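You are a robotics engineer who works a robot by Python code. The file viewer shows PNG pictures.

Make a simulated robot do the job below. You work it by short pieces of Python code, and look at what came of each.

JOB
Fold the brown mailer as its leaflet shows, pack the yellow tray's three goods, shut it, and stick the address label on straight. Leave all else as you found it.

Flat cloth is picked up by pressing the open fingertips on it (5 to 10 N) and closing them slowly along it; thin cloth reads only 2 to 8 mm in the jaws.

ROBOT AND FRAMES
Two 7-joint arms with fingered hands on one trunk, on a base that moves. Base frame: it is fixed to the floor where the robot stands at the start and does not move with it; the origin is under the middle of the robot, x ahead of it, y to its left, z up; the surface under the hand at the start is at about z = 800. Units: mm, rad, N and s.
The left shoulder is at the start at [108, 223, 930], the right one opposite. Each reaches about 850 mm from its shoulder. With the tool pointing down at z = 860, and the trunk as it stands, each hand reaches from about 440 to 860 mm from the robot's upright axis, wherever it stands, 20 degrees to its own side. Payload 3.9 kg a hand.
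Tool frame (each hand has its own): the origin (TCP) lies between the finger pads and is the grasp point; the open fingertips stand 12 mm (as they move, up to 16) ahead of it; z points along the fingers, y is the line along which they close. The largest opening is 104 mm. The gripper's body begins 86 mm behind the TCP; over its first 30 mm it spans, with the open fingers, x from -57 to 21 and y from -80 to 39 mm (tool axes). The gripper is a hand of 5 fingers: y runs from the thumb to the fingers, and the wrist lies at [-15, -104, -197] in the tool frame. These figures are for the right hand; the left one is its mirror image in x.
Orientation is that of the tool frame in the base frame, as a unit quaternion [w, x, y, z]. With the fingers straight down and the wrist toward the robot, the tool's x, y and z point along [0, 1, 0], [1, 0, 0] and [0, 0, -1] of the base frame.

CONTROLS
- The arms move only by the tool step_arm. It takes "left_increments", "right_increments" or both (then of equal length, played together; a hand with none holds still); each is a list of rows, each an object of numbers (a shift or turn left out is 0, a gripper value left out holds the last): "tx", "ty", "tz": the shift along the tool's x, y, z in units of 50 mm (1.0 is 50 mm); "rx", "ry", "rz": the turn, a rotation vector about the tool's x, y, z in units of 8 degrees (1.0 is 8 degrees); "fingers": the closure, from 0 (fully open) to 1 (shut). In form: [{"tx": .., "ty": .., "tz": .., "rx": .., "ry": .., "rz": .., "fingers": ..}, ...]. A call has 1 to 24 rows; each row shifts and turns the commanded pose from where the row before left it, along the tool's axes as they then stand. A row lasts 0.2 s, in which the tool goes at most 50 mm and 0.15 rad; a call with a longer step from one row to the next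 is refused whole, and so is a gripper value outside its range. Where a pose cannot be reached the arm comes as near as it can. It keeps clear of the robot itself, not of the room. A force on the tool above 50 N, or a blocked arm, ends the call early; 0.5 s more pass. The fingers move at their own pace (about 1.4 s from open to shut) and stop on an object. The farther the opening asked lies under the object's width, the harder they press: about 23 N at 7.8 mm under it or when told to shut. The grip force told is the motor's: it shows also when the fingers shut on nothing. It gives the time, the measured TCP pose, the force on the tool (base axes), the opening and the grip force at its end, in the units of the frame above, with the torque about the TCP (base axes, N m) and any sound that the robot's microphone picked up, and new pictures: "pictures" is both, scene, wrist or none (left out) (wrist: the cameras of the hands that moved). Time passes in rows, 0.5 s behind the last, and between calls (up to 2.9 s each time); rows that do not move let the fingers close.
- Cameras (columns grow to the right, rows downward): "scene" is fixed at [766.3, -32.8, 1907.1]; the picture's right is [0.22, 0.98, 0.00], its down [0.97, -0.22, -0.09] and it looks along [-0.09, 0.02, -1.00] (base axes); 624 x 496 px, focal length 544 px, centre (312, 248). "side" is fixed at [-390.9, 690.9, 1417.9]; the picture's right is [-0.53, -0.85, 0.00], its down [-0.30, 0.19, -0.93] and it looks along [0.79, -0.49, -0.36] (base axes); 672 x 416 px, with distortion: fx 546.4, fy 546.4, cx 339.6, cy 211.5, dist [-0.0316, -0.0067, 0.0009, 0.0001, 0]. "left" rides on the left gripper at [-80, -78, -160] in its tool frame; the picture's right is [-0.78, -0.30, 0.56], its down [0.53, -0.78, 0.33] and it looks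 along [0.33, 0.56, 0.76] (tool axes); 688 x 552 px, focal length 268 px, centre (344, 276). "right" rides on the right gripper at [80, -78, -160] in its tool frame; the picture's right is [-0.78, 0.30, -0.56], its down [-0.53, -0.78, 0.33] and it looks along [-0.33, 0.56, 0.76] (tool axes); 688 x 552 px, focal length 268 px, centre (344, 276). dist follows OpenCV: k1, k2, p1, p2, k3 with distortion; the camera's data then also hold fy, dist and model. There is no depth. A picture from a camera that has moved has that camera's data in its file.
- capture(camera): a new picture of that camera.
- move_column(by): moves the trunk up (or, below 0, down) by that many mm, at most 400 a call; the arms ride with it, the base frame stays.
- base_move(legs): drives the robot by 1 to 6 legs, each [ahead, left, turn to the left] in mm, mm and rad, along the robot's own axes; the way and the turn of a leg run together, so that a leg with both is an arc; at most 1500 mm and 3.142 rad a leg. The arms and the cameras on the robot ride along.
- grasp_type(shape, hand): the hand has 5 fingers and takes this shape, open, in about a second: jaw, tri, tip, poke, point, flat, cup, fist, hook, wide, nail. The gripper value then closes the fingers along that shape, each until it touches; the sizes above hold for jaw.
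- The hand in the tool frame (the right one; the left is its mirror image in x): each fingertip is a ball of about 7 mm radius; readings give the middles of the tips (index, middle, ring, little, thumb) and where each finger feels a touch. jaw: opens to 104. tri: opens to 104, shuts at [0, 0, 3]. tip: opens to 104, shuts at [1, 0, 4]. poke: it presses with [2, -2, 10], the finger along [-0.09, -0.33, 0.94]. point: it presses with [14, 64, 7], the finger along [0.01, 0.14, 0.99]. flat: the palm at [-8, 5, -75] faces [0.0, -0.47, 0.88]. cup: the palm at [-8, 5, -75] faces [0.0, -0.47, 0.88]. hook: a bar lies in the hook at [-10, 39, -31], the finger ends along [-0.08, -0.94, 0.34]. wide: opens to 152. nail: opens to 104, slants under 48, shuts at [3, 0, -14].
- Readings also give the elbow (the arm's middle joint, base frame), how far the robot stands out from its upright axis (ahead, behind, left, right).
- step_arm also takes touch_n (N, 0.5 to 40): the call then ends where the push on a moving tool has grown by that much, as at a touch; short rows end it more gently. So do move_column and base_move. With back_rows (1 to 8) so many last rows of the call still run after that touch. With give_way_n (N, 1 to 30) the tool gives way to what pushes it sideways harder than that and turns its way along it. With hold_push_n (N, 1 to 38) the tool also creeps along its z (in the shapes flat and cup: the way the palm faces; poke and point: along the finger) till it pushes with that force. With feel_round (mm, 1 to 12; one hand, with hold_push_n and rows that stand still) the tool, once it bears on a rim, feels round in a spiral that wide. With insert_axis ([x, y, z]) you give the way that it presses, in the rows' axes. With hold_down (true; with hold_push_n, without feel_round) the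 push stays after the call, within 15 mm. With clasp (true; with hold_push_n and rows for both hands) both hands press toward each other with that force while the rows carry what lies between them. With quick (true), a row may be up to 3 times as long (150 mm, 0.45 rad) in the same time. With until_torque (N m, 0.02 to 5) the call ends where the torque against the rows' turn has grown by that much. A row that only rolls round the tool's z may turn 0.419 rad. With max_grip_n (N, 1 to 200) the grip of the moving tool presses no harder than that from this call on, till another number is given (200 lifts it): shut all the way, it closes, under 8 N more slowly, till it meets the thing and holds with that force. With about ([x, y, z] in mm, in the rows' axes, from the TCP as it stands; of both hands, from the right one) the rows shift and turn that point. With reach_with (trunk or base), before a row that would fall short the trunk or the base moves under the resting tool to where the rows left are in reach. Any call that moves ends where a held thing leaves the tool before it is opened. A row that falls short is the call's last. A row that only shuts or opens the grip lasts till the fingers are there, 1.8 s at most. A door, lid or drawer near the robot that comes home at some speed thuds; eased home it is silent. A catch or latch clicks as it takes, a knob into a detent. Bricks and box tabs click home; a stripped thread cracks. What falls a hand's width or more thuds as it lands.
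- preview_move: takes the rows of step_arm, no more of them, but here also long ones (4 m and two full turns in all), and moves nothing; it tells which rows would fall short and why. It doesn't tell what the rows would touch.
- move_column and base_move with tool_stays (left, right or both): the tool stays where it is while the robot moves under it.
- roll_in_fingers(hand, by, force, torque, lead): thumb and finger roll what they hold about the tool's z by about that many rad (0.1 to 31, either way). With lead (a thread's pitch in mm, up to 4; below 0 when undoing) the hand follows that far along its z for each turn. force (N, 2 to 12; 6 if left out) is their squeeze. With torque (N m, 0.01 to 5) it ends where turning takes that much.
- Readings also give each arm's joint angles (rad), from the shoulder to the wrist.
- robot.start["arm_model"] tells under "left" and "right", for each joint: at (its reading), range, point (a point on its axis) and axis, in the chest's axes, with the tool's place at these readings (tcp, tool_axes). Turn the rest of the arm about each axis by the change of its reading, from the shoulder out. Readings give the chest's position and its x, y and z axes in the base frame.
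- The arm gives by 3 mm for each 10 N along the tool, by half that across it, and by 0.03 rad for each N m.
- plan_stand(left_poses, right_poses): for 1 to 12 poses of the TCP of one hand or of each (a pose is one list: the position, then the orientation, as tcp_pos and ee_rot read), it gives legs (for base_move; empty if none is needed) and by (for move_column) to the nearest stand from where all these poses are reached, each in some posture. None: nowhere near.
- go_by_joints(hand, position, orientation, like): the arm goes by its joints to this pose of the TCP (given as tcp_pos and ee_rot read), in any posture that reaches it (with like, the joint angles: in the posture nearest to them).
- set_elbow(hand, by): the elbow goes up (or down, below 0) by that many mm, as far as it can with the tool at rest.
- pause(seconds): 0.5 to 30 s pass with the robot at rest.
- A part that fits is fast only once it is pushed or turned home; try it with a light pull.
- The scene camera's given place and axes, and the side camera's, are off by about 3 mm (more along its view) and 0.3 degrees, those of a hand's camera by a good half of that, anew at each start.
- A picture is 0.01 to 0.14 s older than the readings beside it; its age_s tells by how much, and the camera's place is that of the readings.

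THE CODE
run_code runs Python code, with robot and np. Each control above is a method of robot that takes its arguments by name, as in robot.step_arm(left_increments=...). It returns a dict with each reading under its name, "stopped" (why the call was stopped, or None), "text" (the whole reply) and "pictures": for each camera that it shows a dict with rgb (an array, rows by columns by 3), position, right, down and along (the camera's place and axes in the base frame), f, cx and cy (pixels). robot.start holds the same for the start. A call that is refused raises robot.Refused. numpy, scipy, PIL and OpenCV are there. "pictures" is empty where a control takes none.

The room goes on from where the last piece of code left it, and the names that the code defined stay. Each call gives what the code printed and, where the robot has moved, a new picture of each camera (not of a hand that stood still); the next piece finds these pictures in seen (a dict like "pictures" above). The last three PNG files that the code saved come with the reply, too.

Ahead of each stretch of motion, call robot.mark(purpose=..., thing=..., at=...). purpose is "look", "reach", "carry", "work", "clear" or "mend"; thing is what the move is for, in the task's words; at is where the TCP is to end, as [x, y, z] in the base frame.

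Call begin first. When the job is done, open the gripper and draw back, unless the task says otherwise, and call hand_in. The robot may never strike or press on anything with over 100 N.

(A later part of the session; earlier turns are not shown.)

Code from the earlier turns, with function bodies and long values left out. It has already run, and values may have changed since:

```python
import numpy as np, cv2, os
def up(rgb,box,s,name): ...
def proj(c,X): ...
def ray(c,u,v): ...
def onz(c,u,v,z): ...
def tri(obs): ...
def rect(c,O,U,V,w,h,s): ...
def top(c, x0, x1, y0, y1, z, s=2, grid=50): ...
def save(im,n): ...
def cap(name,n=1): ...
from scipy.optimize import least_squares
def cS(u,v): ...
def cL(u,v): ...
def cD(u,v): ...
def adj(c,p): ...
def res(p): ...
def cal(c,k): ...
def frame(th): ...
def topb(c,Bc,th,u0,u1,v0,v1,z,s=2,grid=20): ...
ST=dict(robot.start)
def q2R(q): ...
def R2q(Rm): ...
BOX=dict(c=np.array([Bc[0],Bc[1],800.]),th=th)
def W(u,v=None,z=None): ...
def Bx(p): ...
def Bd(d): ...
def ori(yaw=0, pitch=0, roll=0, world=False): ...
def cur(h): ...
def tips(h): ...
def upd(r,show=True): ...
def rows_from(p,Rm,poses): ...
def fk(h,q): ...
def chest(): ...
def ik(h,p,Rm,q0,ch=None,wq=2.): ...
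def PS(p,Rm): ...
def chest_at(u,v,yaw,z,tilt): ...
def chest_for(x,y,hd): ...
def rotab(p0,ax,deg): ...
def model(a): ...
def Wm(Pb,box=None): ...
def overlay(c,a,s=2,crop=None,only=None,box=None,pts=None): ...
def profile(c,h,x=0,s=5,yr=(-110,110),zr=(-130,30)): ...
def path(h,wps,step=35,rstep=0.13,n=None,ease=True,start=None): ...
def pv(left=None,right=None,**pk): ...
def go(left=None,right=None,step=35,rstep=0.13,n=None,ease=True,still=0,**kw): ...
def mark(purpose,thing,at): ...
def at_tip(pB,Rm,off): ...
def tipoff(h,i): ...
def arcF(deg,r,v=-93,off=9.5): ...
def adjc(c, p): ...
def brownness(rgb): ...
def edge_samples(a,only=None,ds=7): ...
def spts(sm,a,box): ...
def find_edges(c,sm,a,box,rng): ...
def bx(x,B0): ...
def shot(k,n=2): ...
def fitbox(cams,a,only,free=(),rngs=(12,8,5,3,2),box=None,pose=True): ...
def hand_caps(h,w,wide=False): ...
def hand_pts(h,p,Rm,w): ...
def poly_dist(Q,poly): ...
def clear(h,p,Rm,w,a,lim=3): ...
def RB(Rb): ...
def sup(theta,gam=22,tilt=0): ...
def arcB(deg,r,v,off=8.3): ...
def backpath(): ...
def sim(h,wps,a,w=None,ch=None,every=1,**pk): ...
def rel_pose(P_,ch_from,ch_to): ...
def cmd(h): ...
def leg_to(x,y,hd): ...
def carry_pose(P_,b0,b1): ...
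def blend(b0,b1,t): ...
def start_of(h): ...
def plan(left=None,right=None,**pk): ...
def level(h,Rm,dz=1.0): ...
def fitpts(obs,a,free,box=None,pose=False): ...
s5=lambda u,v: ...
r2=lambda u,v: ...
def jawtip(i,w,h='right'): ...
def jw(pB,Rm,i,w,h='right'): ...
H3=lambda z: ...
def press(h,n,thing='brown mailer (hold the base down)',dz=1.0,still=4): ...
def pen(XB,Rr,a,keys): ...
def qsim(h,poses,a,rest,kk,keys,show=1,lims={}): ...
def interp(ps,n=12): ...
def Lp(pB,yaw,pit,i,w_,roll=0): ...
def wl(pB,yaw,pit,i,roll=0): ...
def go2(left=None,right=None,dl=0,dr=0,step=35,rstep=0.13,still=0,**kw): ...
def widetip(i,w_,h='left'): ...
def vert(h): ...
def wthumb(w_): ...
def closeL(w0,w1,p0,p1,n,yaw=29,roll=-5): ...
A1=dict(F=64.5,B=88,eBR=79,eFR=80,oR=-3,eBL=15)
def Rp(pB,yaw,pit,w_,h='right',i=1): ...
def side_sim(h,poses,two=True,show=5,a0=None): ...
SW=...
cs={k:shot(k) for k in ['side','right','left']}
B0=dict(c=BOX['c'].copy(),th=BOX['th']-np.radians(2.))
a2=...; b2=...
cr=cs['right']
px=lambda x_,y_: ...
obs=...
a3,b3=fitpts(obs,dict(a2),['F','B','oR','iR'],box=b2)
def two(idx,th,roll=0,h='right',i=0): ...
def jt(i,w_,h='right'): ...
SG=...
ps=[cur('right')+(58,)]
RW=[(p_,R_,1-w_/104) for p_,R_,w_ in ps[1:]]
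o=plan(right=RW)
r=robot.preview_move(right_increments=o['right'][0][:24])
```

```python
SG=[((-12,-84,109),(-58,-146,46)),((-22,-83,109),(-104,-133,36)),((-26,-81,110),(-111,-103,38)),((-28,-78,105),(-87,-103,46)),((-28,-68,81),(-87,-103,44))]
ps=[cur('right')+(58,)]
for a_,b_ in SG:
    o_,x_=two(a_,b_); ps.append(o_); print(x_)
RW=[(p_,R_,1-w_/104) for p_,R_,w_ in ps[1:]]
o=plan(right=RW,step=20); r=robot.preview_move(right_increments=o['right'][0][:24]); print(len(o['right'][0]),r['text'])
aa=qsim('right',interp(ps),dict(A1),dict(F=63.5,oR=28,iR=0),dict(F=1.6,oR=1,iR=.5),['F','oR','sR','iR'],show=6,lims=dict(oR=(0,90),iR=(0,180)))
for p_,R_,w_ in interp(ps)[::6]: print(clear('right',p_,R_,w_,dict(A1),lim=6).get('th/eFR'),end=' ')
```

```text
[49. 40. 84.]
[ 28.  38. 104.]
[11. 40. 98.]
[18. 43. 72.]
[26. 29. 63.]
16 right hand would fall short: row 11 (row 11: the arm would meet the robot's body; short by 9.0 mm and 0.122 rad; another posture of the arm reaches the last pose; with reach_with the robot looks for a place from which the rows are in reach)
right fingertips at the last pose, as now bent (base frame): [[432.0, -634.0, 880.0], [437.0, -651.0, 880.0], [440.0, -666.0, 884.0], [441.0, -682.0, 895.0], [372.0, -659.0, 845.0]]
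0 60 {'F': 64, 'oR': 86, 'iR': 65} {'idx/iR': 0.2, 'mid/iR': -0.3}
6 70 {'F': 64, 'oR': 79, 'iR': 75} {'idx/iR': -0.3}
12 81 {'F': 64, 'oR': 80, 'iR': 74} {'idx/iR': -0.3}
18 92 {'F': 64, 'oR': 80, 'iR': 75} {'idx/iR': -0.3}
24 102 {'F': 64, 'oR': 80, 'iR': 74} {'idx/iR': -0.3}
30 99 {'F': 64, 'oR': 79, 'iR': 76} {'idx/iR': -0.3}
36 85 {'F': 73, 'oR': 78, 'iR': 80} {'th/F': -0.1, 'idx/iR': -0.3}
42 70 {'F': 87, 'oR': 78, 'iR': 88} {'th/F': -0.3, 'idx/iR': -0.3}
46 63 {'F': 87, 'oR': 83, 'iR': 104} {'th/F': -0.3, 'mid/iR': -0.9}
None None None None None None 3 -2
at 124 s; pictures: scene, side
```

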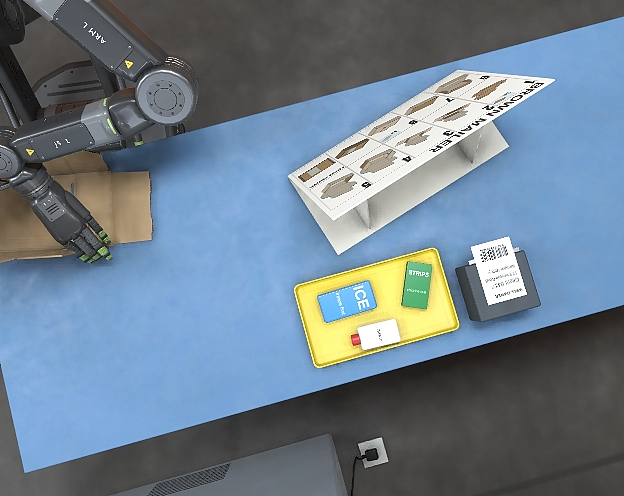

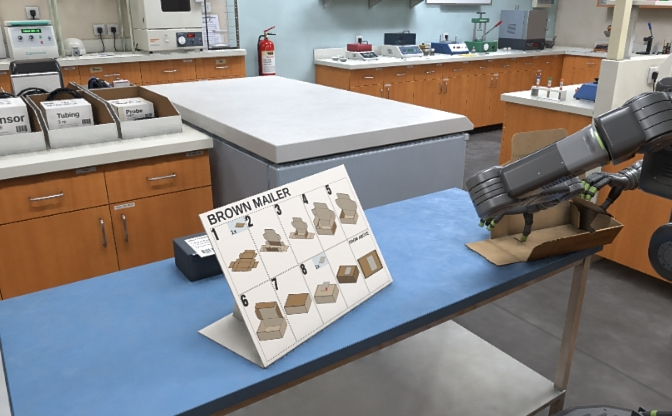

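```python
def mkSG(SG):
    ps=[cur('right')+(58,)]; xs=[]
    for s_ in SG:
        o_,x_=two(*s_); ps.append(o_); xs.append(x_)
    return ps,xs,[(p_,R_,1-w_/104) for p_,R_,w_ in ps[1:]]
for SG in [[((-12,-84,108),(-58,-146,46)),((-24,-82,108),(-104,-133,37)),((-30,-78,109),(-111,-106,40)),((-32,-76,104),(-87,-104,46)),((-30,-68,81),(-87,-103,44))],
           [((-12,-84,108),(-58,-146,46),2),((-24,-83,107),(-104,-133,37),4),((-30,-81,108),(-111,-105,40),8),((-32,-78,103),(-87,-104,46),5),((-30,-68,81),(-87,-103,44),0)],
           [((-14,-84,108),(-58,-146,46),0),((-32,-83,107),(-104,-133,34),0),((-40,-80,108),(-109,-105,35),0),((-36,-78,103),(-87,-104,46),0),((-30,-68,81),(-87,-103,44),0)]]:
    ps,xs,RW=mkSG(SG); o=plan(right=RW,step=20); r=robot.preview_move(right_increments=o['right'][0][:24]); print(xs,len(o['right'][0]),r['text'].split('\n')[0])
```

```text
[array([49., 39., 84.]), array([ 29.,  37., 103.]), array([15., 39., 95.]), array([21., 44., 69.]), array([26., 30., 61.])] 15 right hand would fall short: row 11 (row 11: the arm would meet the robot's body; short by 6.0 mm and 0.105 rad; another posture of the arm reaches the last pose; with reach_with the robot looks for a place from which the rows are in reach)
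[array([51., 39., 84.]), array([ 31.,  37., 102.]), array([19., 39., 93.]), array([24., 44., 68.]), array([26., 30., 61.])] 15 every row is in reach
[array([50., 40., 83.]), array([31., 40., 99.]), array([15., 45., 88.]), array([21., 46., 66.]), array([26., 30., 61.])] 16 right hand would fall short: row 11 (row 11: the arm would meet the robot's body; short by 8.0 mm and 0.122 rad; another posture of the arm reaches the last pose; with reach_with the robot looks for a place from which the rows are in reach)
at 124 s; pictures: scene, side
```

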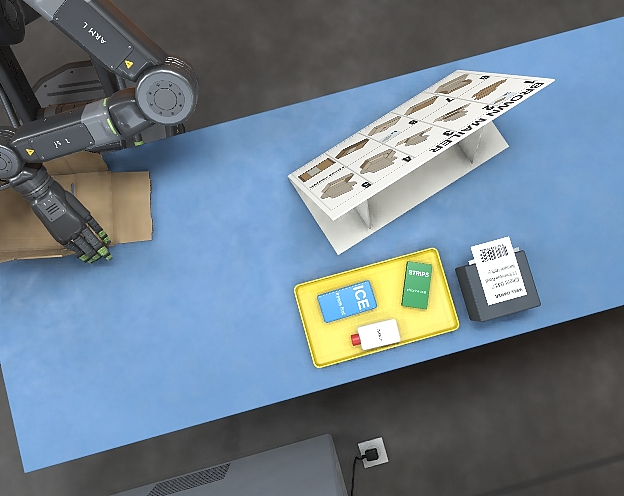

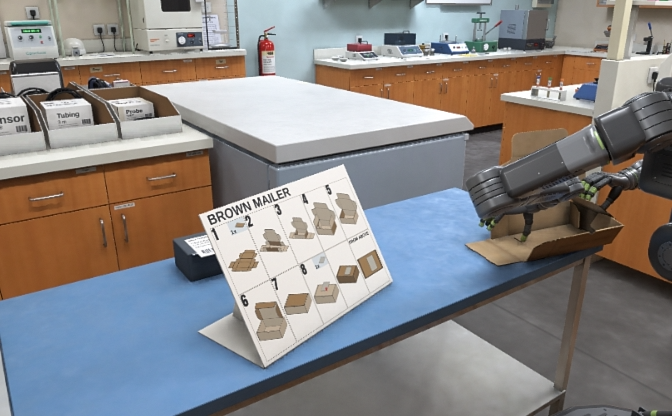

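```python
SG=[((-12,-84,108),(-58,-146,46),2),((-26,-83,107),(-107,-131,37),5),((-30,-81,108),(-111,-105,40),8),((-32,-78,103),(-87,-104,46),5)]
ps,xs,RW=mkSG(SG); o=plan(right=RW,step=18); r=robot.preview_move(right_increments=o['right'][0][:24]); print(xs,len(o['right'][0]),r['text'].split('\n')[0])
if 'every row' in r['text']:
    mark('work','brown mailer (push the front wall upright)',RW[-1][0])
    go(right=RW,step=18)
    print([Bx(t).round(1) for t in tips('right')])
    cs={k:shot(k) for k in ['scene','side','right','left']}
    A1.update(F=86,oR=84,iR=78)
    save(overlay(cs['right'],A1,s=2),'ovr.png')
```

```text
[array([51., 39., 84.]), array([ 31.,  37., 102.]), array([19., 39., 93.]), array([24., 44., 68.])] 13 every row is in reach
t 129.1 stopped: None
  l tcpB [ 60.4 129.4  22.4] F [ 2.3  2.2 16.4] w 82.9 gf 0.3 idx [104.9 152.9  25.9] th [ 26.7 104.9  11.6]
  r tcpB [-62.3 -95.7  76.7] F [-1.1 -2.2  1.9] w 86.4 gf 5.1 idx [-31.3 -77.8 100.3] th [ -82.3 -102.9   49.8]
   | left_still pressing with: 16
   | left_touch: [[-9.5, 37.3, -48.5], -, -, [37.6, 43.2, -15.2], [4.2, -47.0, 11.6]]
   | right_touch: [[5.5, 37.5, 11.2], -, -, -, [-3.4, -28.8, 10.2]]
   | right joints allow a turn about the tool's z of: [0.0, -3.665]
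[array([-31.3, -77.8, 100.3]), array([-22.7, -92.3, 105.3]), array([ -18.2, -108.9,  107.7]), array([ -21.1, -127.7,  116.8]), array([ -82.3, -102.9,   49.8])]
at 130 s; pictures: scene, right, side, ovr.png
```

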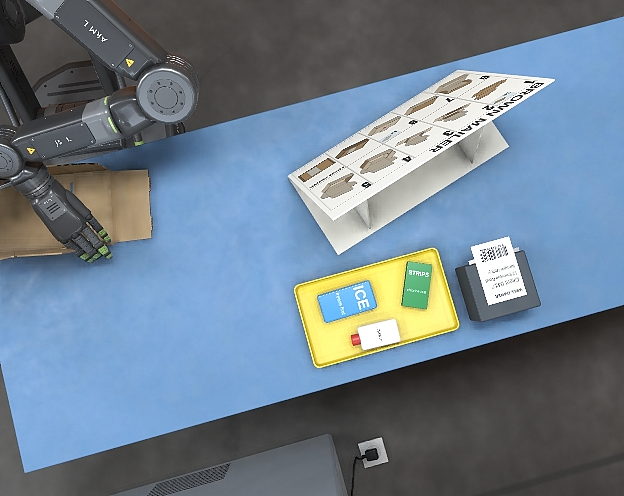

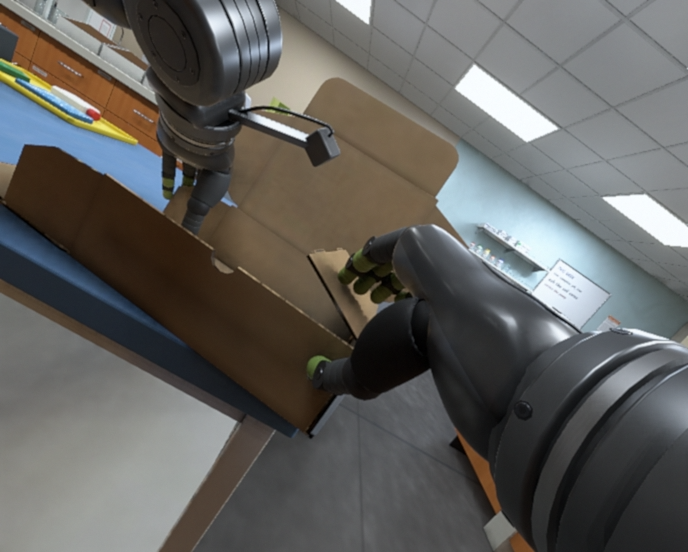

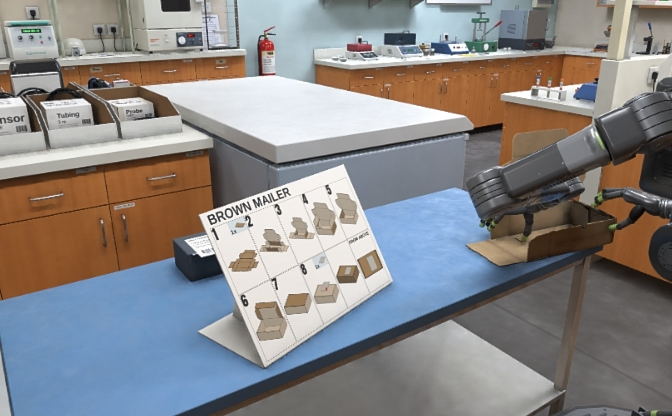

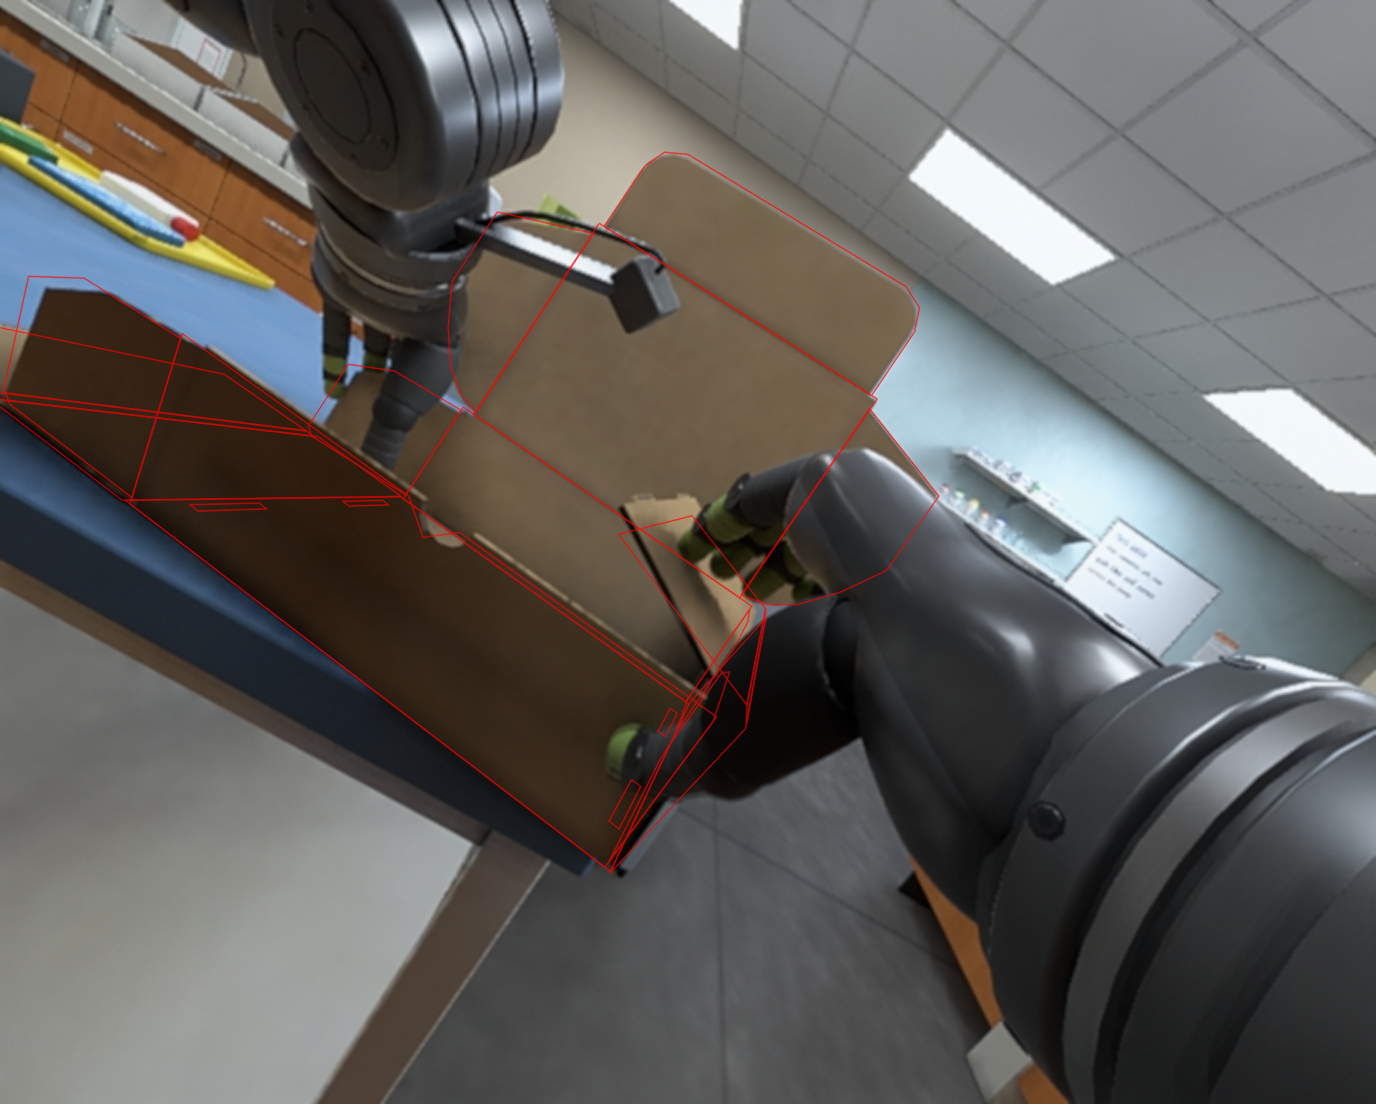

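```python
print(ST['right_fingertips'])
SG=[((-31,-71,91),(-87,-103,45),0),((-31,-66,76),(-87,-103,43),-6)]
ps,xs,RW=mkSG(SG); print(xs)
RW=[(p_,R_) for p_,R_,f_ in RW]
# keep the present finger closure, place the index as it is now bent
io=tipoff('right',0)
RW=[at_tip(s_[0],R_,io) for s_,(p_,R_) in zip(SG,RW)]
print([[Bx(p_+R_@np.array(t)).round() for t in ST['right_fingertips']] for p_,R_ in RW])
o=plan(right=RW,step=10); r=robot.preview_move(right_increments=o['right'][0][:24]); print(len(o['right'][0]),r['text'].split('\n')[0])
```

```text
[[5.6, 41.8, 7.6], [-10.7, 47.6, 4.3], [-27.5, 48.2, -0.3], [-42.6, 47.8, -14.9], [-0.5, -33.9, 5.0]]
[array([24., 36., 64.]), array([25., 28., 60.])]
[[array([-31., -71.,  91.]), array([-22., -85.,  97.]), array([ -17., -101.,  101.]), array([ -19., -118.,  113.]), array([ -85., -102.,   48.])], [array([-31., -66.,  76.]), array([-21., -79.,  83.]), array([-16., -94.,  89.]), array([ -16., -109.,  104.]), array([ -89., -104.,   44.])]]
4 every row is in reach
at 130 s; pictures: scene, side
```

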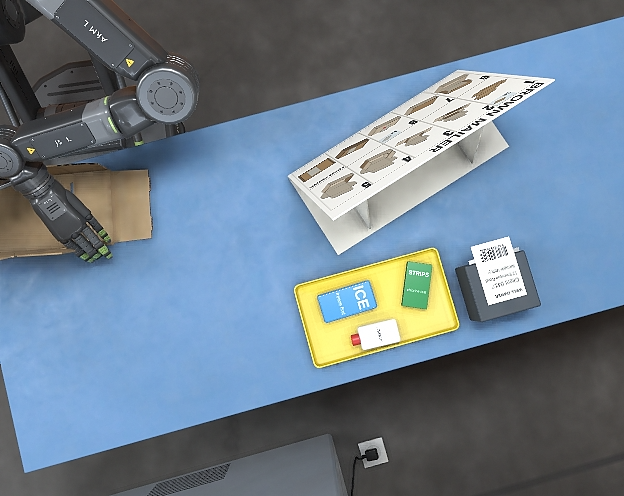

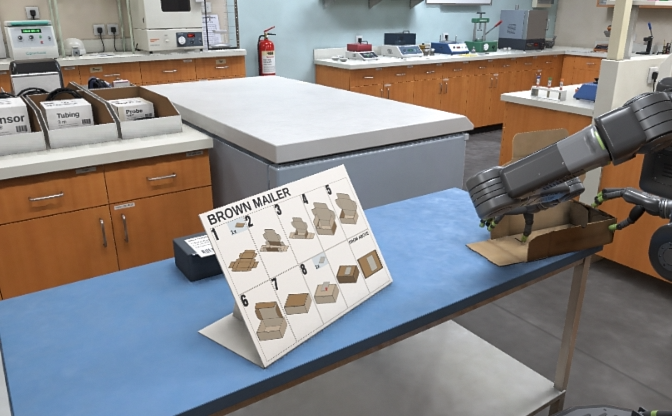

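```python
RW=[at_tip(pB,R_,io) for pB,(p_,R_) in zip([(-30,-71,91),(-27,-66,76)],RW)]
mark('work','brown mailer (fold the right inner wall over the ears)',RW[-1][0])
go(right=RW,step=8,touch_n=12)
print([Bx(t).round(1) for t in tips('right')])
cs={k:shot(k) for k in ['scene','side','right','left']}
A1.update(F=90,oR=86,iR=104)
save(overlay(cs['right'],A1,s=4,crop=(250,200,470,460),only=['F','oR','iR','sR','B']),'ovr.png')
```

```text
t 131.7 stopped: stopped in row 4 (right hand): the held thing left the tool; the commanded pose is now the measured one
  l tcpB [ 60.4 129.5  22.4] F [ 3.2  2.1 17.1] w 82.7 gf 0.7 idx [105.  153.   25.8] th [ 26.9 104.4  11.9]
  r tcpB [-60.6 -88.8  69.6] F [-1.4 -0.9  2.1] w 67.8 gf 0.0 idx [-29.1 -64.9  85.5] th [ -92.  -106.    46.8]
   | left_still pressing with: 16
   | left_touch: [[-11.3, 38.2, -53.3], -, -, [37.9, 43.2, -13.1], [3.9, -48.0, 12.1]]
   | right_touch: [[6.9, 40.2, 9.8], -, -, -, -]
   | right joints allow a turn about the tool's z of: [0.175, -5.411]
   | stopped in row 4 (right hand): the held thing left the tool; the commanded pose is now the measured one
[array([-29.1, -64.9,  85.5]), array([-22.4, -81. ,  86.5]), array([-15.6, -96.1,  91.2]), array([ -14.5, -111.4,  105.2]), array([ -92. , -106. ,   46.8])]
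at 132 s; pictures: scene, right, side, ovr.png
```

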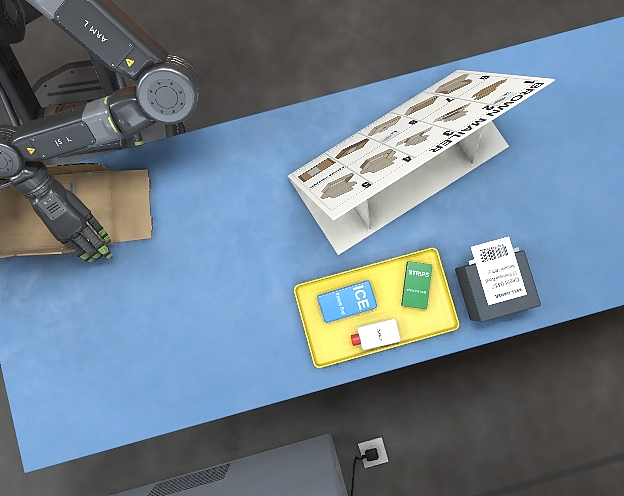

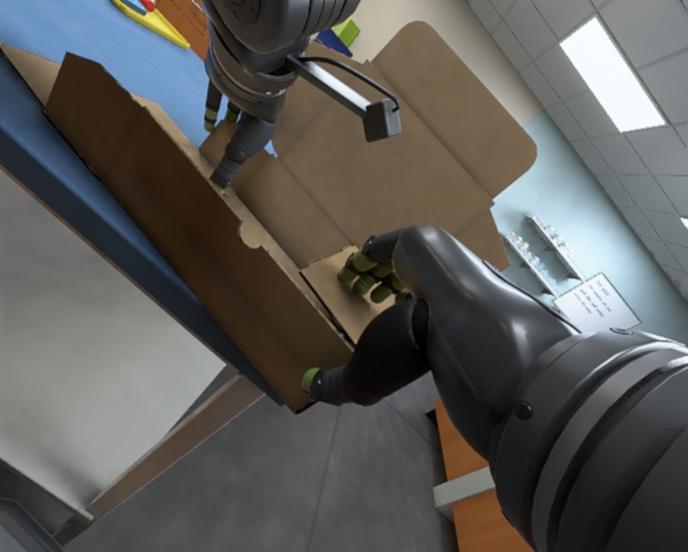

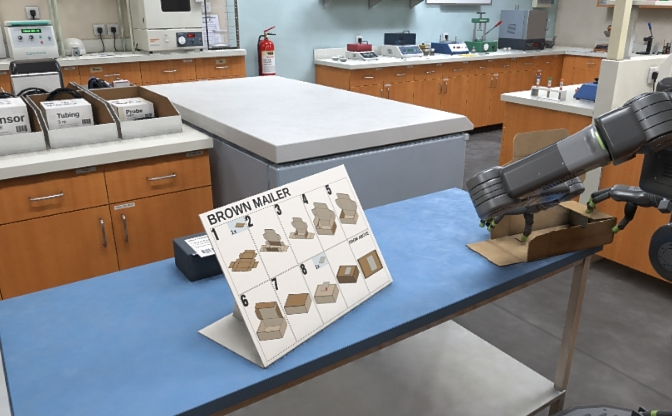

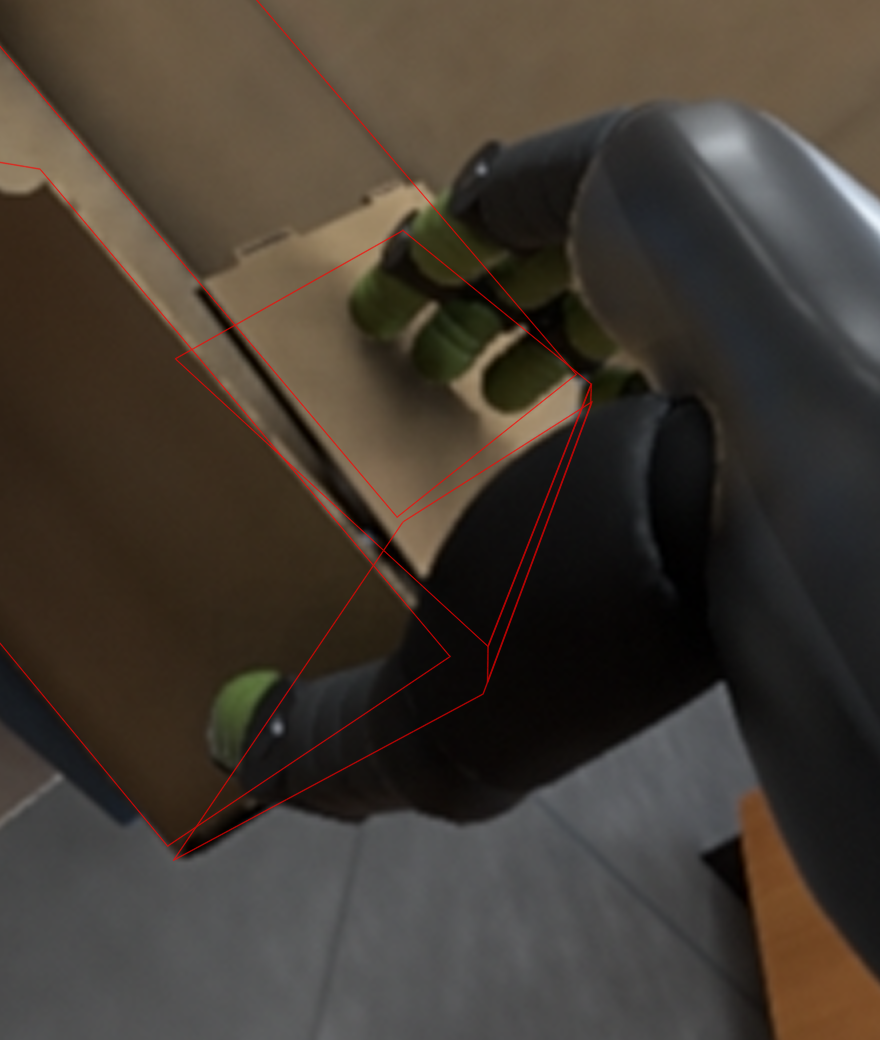

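```python
a2,b2=fitbox([cs['left'],cs['scene']],dict(A1),['iL','oL','slotLa','slotLb'],rngs=(6,4,3,2))
cr=cs['right']; px=lambda x_,y_:np.array([250+x_/4,200+y_/4])
obs=[(cr,'iR',(-70.7,-269.3),px(200,287)),(cr,'iR',(70.7,-269.3),px(420,183)),(cr,'iR',(74,-198.5),px(585,380)),(cr,'oR',(-77.5,-118),px(178,858)),(cr,'F',(-149.5,-11),px(47,180)),(cr,'eFL',(-131.6,187.5),np.array([67,52.])),(cr,'wR',(270,-170.5),np.array([511,265.]))]
a3,b3=fitpts(obs[:-1],dict(a2,iR=90),['F','oR','iR'],box=b2)
a3,b3=fitpts(obs[:-1],dict(a2,iR=90,sR=88),['F','oR','iR'],box=b2)
save(overlay(cs['right'],a3,s=2,box=b2),'ovr.png')
save(cv2.resize(shot('side',4)['rgb'][170:270,520:660],None,fx=8,fy=8,interpolation=cv2.INTER_CUBIC),'z.png')
```

```text
fit n [5, 42] med 0.41 [ 473.6 -572.2  800.4] -7.77 {'F': 90, 'B': 81, 'eBR': 90, 'eFR': 90, 'oR': 86, 'eBL': 15, 'iR': 104}
{'F': 89.0, 'B': 81.0, 'eBR': 90.0, 'eFR': 90.0, 'oR': 91.5, 'eBL': 15.0, 'iR': 89.2} [ 473.6 -572.2  800.4] -7.77 [ 1.3  0.3 -0.5  0.4 -1.3 -4.   3.1 -0.3  1.5 -0.2 -0.1 -4.1]
{'F': 89.0, 'B': 81.0, 'eBR': 90.0, 'eFR': 90.0, 'oR': 90.1, 'eBL': 15.0, 'iR': 87.1, 'sR': 88.0} [ 473.6 -572.2  800.4] -7.77 [ 1.3  0.3 -0.5  0.4 -4.1 -1.9  3.1 -0.3  1.5 -0.2 -0.1 -4.1]
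at 132 s; pictures: ovr.png, z.png
```

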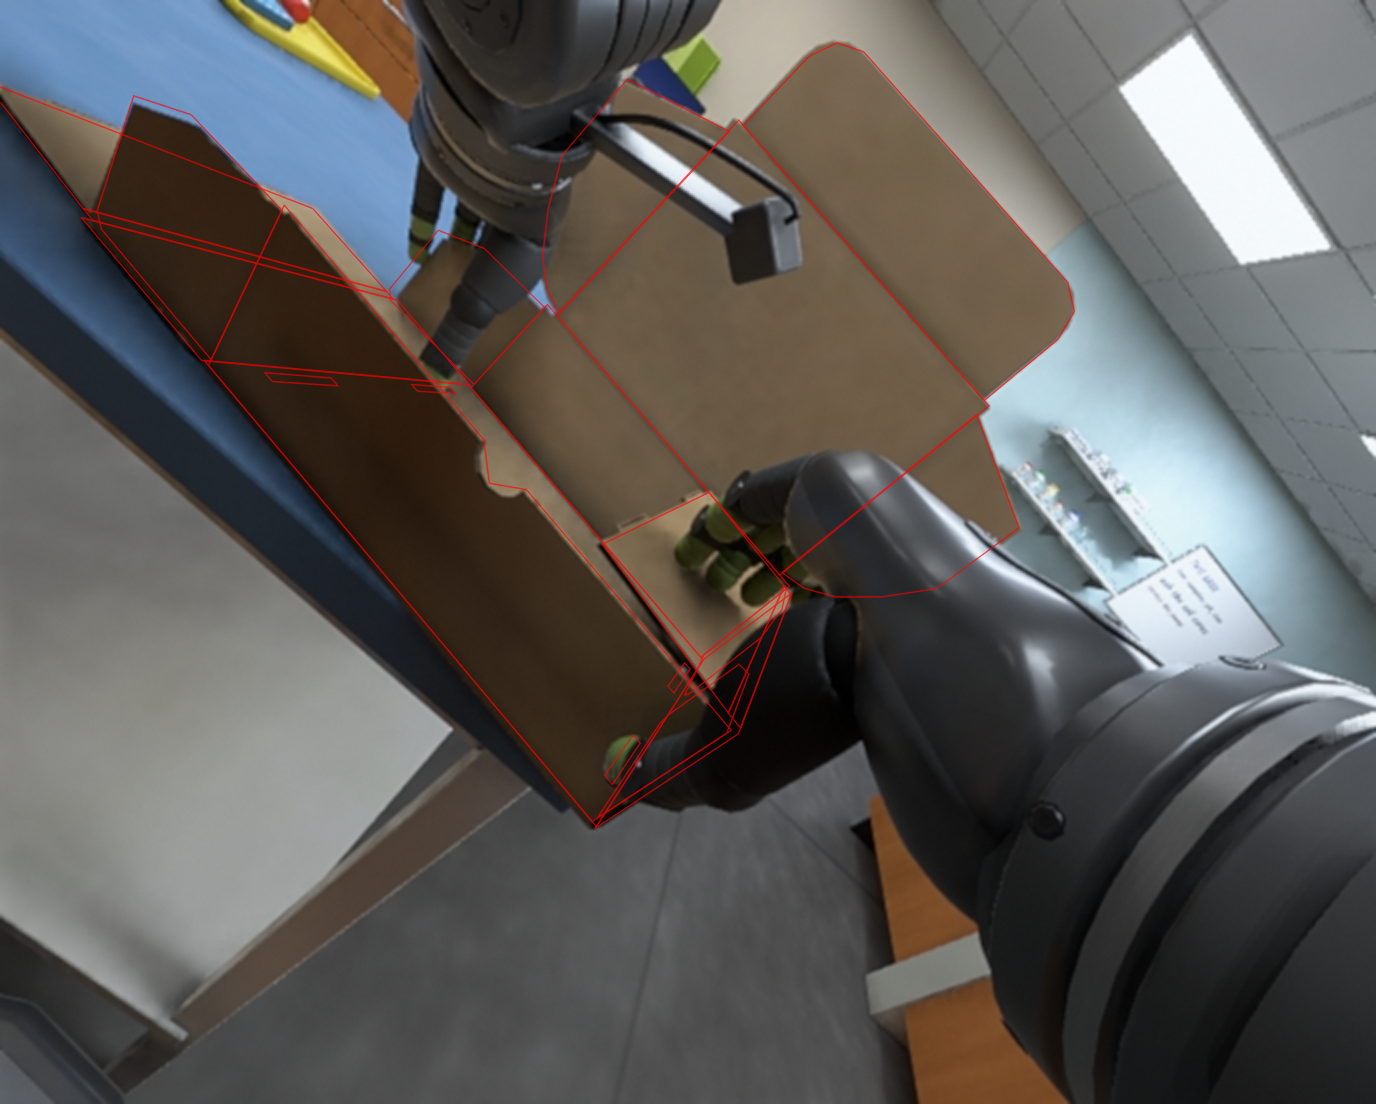

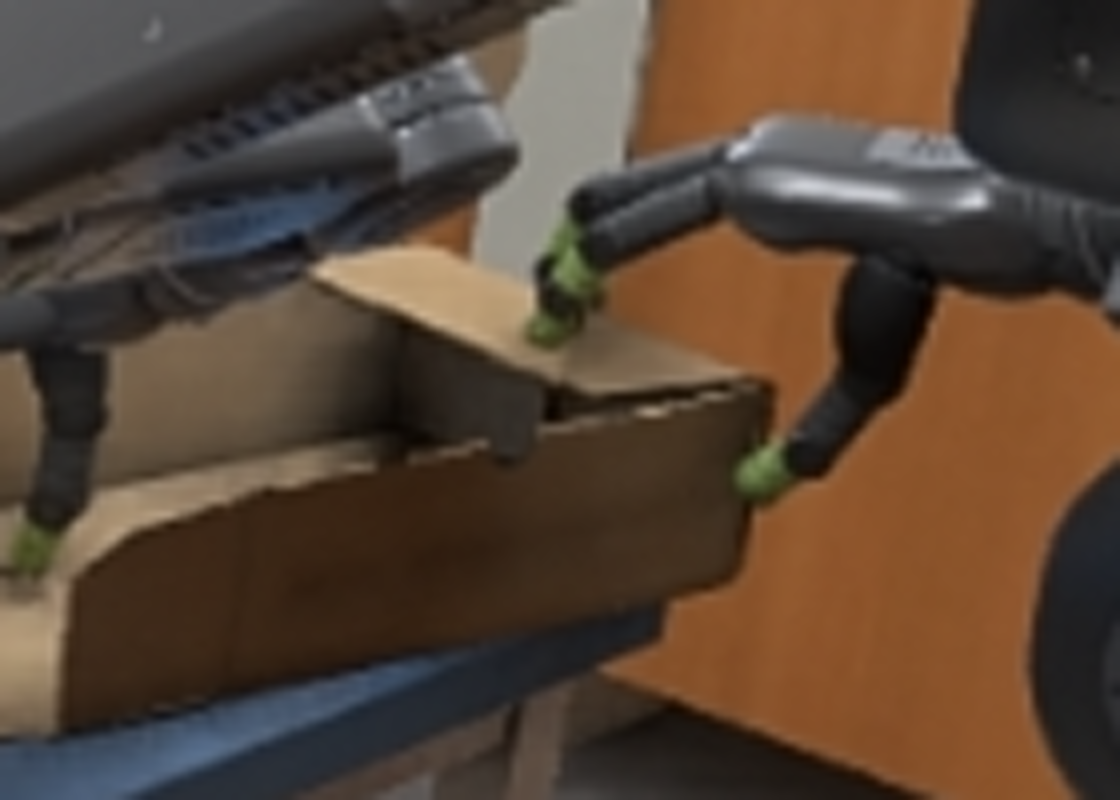

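```python
BOX['c'][:2]=[473.0,-571.6]; BOX['th']=np.radians(-7.9)
A1.update(F=89,oR=90.5,iR=89)
print([Bx(t).round(1) for t in tips('right')])
SG=[((-30,-64,85.5),(-91,-128,47),-3),((-30,-64,85),(-62,-136,48),0),((-29,-64,84),(-23,-128.5,50),0)]
ps,xs,RW=mkSG(SG); o=plan(right=RW,step=18); r=robot.preview_move(right_increments=o['right'][0][:24]); print(xs,len(o['right'][0]),r['text'].split('\n')[0])
for p_,R_,w_ in interp(ps)[::4]: print(clear('right',p_,R_,w_,dict(A1),lim=2))
if 'every row' in r['text']:
    mark('work','brown mailer (thumb to the right outer wall)',RW[-1][0])
    go(right=RW,step=18)
    print([Bx(t).round(1) for t in tips('right')])
    cs={k:shot(k) for k in ['scene','side','right','left']}
    save(overlay(cs['right'],A1,s=2),'ovr.png')
    save(cv2.resize(shot('side',4)['rgb'][170:270,520:660],None,fx=8,fy=8,interpolation=cv2.INTER_CUBIC),'z.png')
```

```text
[array([-31.2, -63.7,  85.5]), array([-24.7, -79.8,  86.5]), array([-18. , -94.9,  91.2]), array([ -17. , -110.3,  105.2]), array([ -94.5, -104.2,   46.8])]
[array([41., 24., 81.]), array([62., 26., 72.]), array([90., 28., 58.])] 10 every row is in reach
{'idx/iR': -4, 'mid/iR': -3}
{'idx/iR': -3, 'mid/iR': -2}
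{'idx/iR': -2, 'mid/iR': -2}
{'idx/iR': -3, 'mid/iR': -3, 'ring/iR': 2}
{'idx/iR': -3, 'mid/iR': -3, 'ring/iR': 1}
{'idx/iR': -3, 'mid/iR': -4, 'ring/iR': 0}
t 134.9 stopped: None
  l tcpB [ 60.6 130.3  21.4] F [ 1.3  2.9 15.5] w 83.1 gf 0.6 idx [105.3 153.3  24.8] th [ 26.8 105.4  10.9]
  r tcpB [-20.3 -98.7  71.3] F [ 0.8 -1.1  1.7] w 57.4 gf 0.1 idx [-26.8 -65.2  85.5] th [ -20.4 -129.8   50.1]
   | left_still pressing with: 16
   | left_touch: [[-13.0, 38.0, -56.8], -, -, [37.3, 43.3, -13.3], [4.4, -46.9, 11.1]]
   | right_touch: [-, [-9.7, 36.1, 11.6], -, -, -]
   | right joints allow a turn about the tool's z of: [0.175, -4.363]
[array([-26.8, -65.2,  85.5]), array([ -9.1, -65.7,  85.2]), array([  6.5, -67.1,  89.2]), array([ 22. , -70.8, 100. ]), array([ -20.4, -129.8,   50.1])]
at 135 s; pictures: scene, right, side, ovr.png, z.png
```

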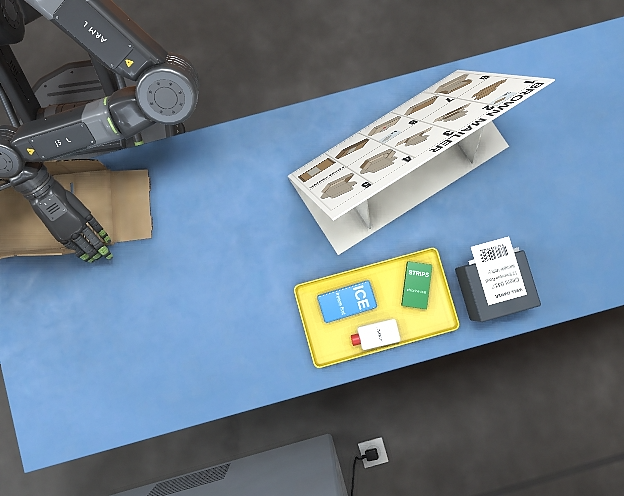

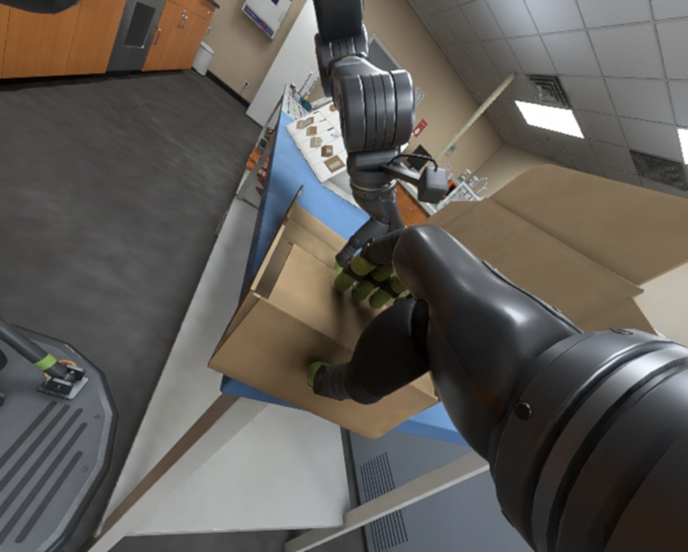

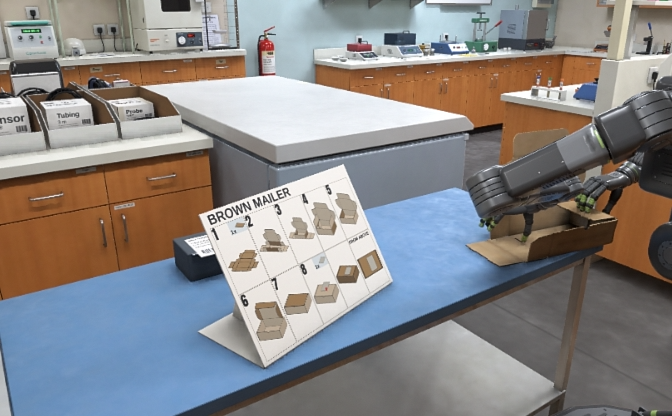

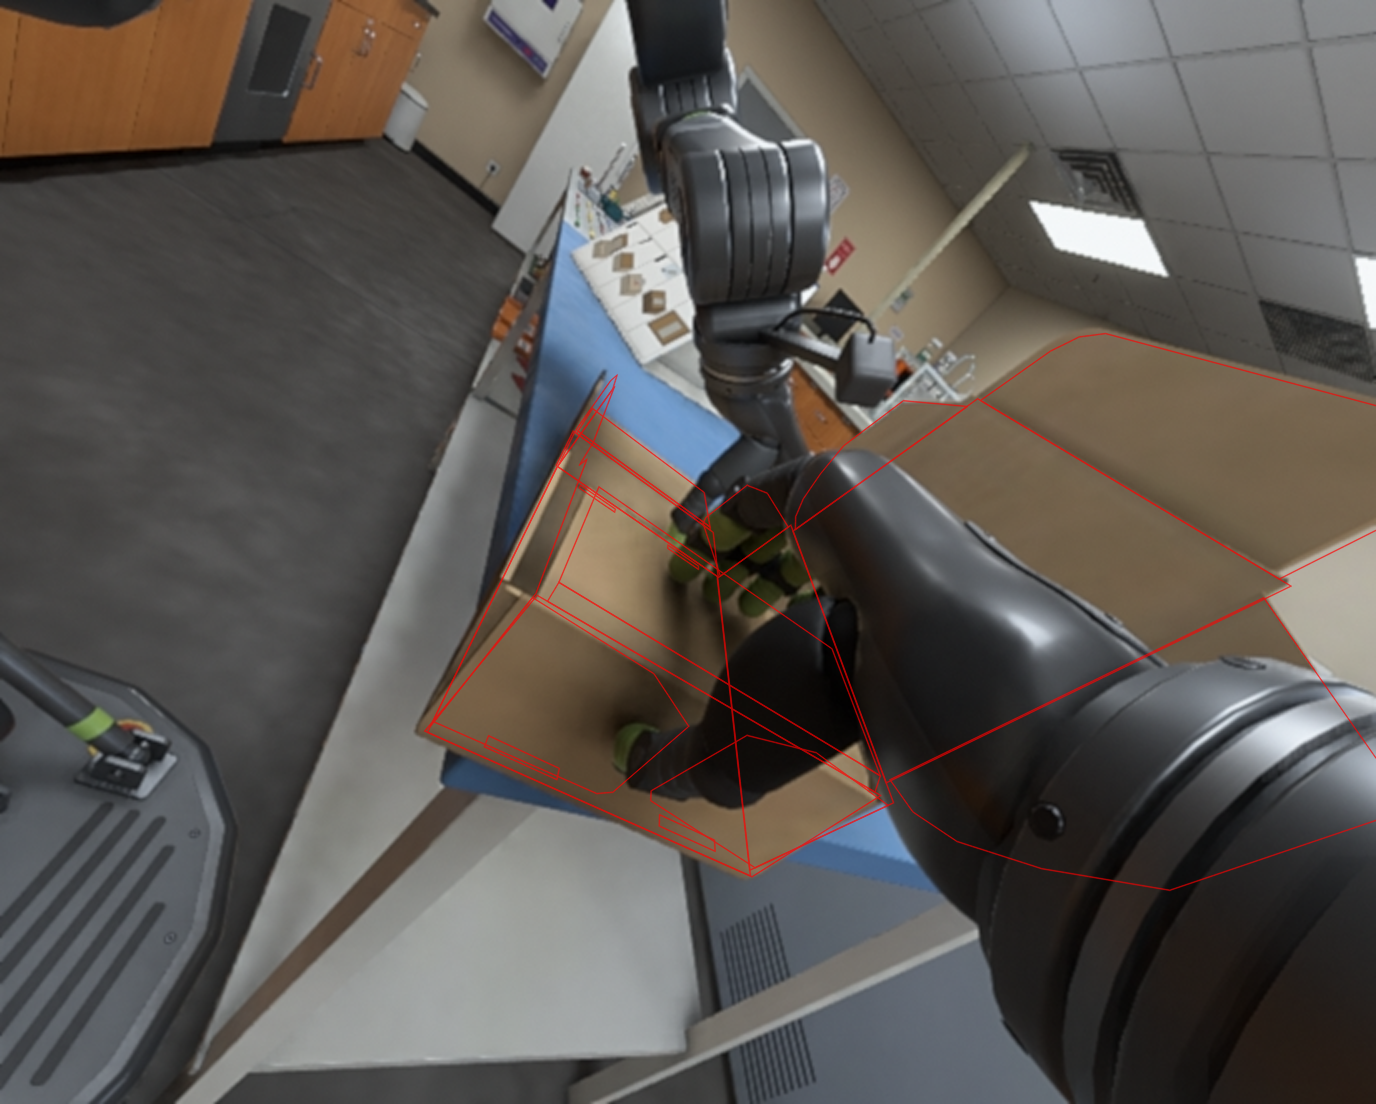

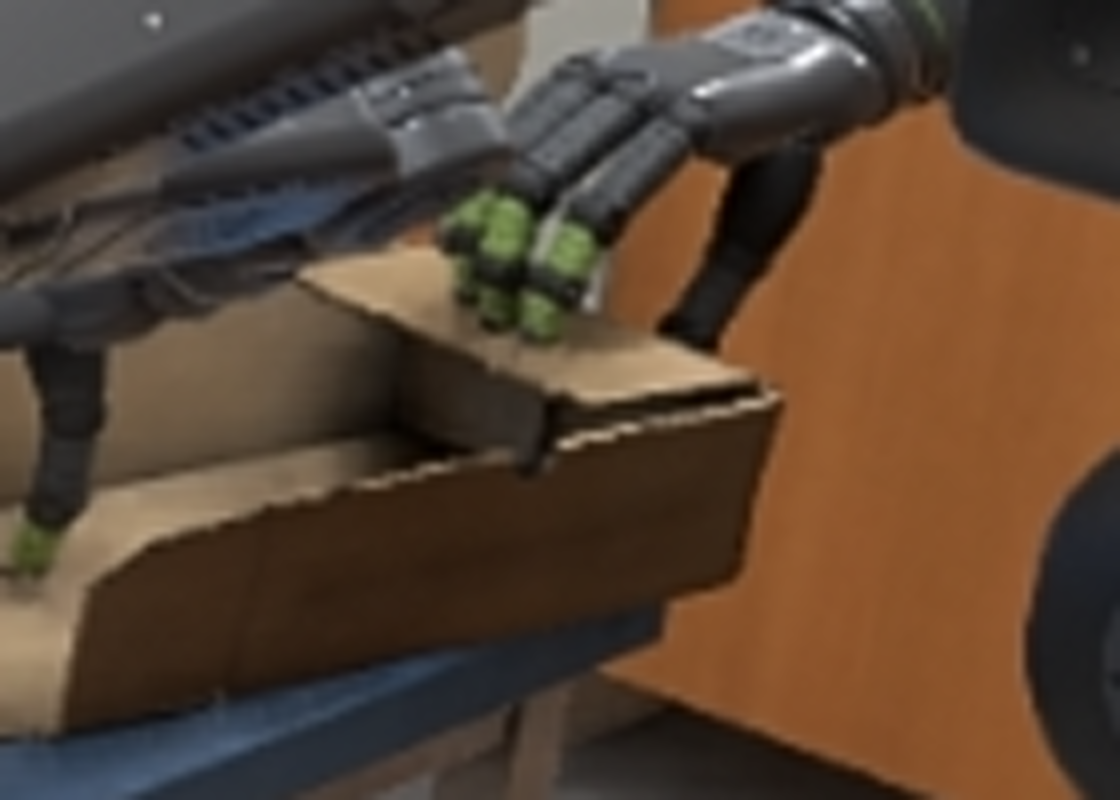

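```python
SG=[((-27,-70,63),(-21,-128,46),0),((-27,-82,43),(-21,-127.5,39),0),((-27,-97,33),(-21,-127,33),0)]
ps,xs,RW=mkSG(SG); o=plan(right=RW,step=8); r=robot.preview_move(right_increments=o['right'][0][:24]); print(xs,len(o['right'][0]),r['text'].split('\n')[0])
if 'every row' in r['text']:
    mark('work','brown mailer (fold the right inner wall down)',RW[-1][0])
    go(right=RW,step=8,touch_n=15)
    print([Bx(t).round(1) for t in tips('right')])
    cs={k:shot(k) for k in ['scene','side','right','left']}
    A1.update(iR=172,F=86)
    save(overlay(cs['right'],A1,s=2),'ovr.png')
    save(cv2.resize(shot('side',4)['rgb'][170:270,520:660],None,fx=8,fy=8,interpolation=cv2.INTER_CUBIC),'z.png')
```

```text
[array([90., 17., 45.]), array([90.,  6., 31.]), array([90.,  2., 15.])] 6 every row is in reach
t 137.0 stopped: None
  l tcpB [ 60.3 130.7  21.4] F [ 2.1  0.4 15. ] w 83.1 gf 0.1 idx [105.  153.8  24.7] th [ 26.6 105.9  10.9]
  r tcpB [ -22.3 -110.7   39.3] F [0.4 3.1 6.2] w 34.1 gf 5.0 idx [-28.3 -86.6  37.1] th [ -22.1 -130.3   36.1]
   | left_still pressing with: 16
   | left_touch: [[-14.1, 38.5, -57.6], -, -, -, [3.8, -48.7, 11.5]]
   | right_touch: [[6.1, 18.9, 5.4], [-10.7, 18.9, 5.2], [-27.3, 18.7, 2.5], -, [0.3, -12.0, 1.9]]
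   | right joints allow a turn about the tool's z of: [1.92, 0.0]
[array([-28.3, -86.6,  37.1]), array([-12.3, -85.9,  36.9]), array([  4.2, -87.9,  39.3]), array([ 19.9, -88.7,  51.9]), array([ -22.1, -130.3,   36.1])]
at 137 s; pictures: scene, right, side, ovr.png, z.png
```

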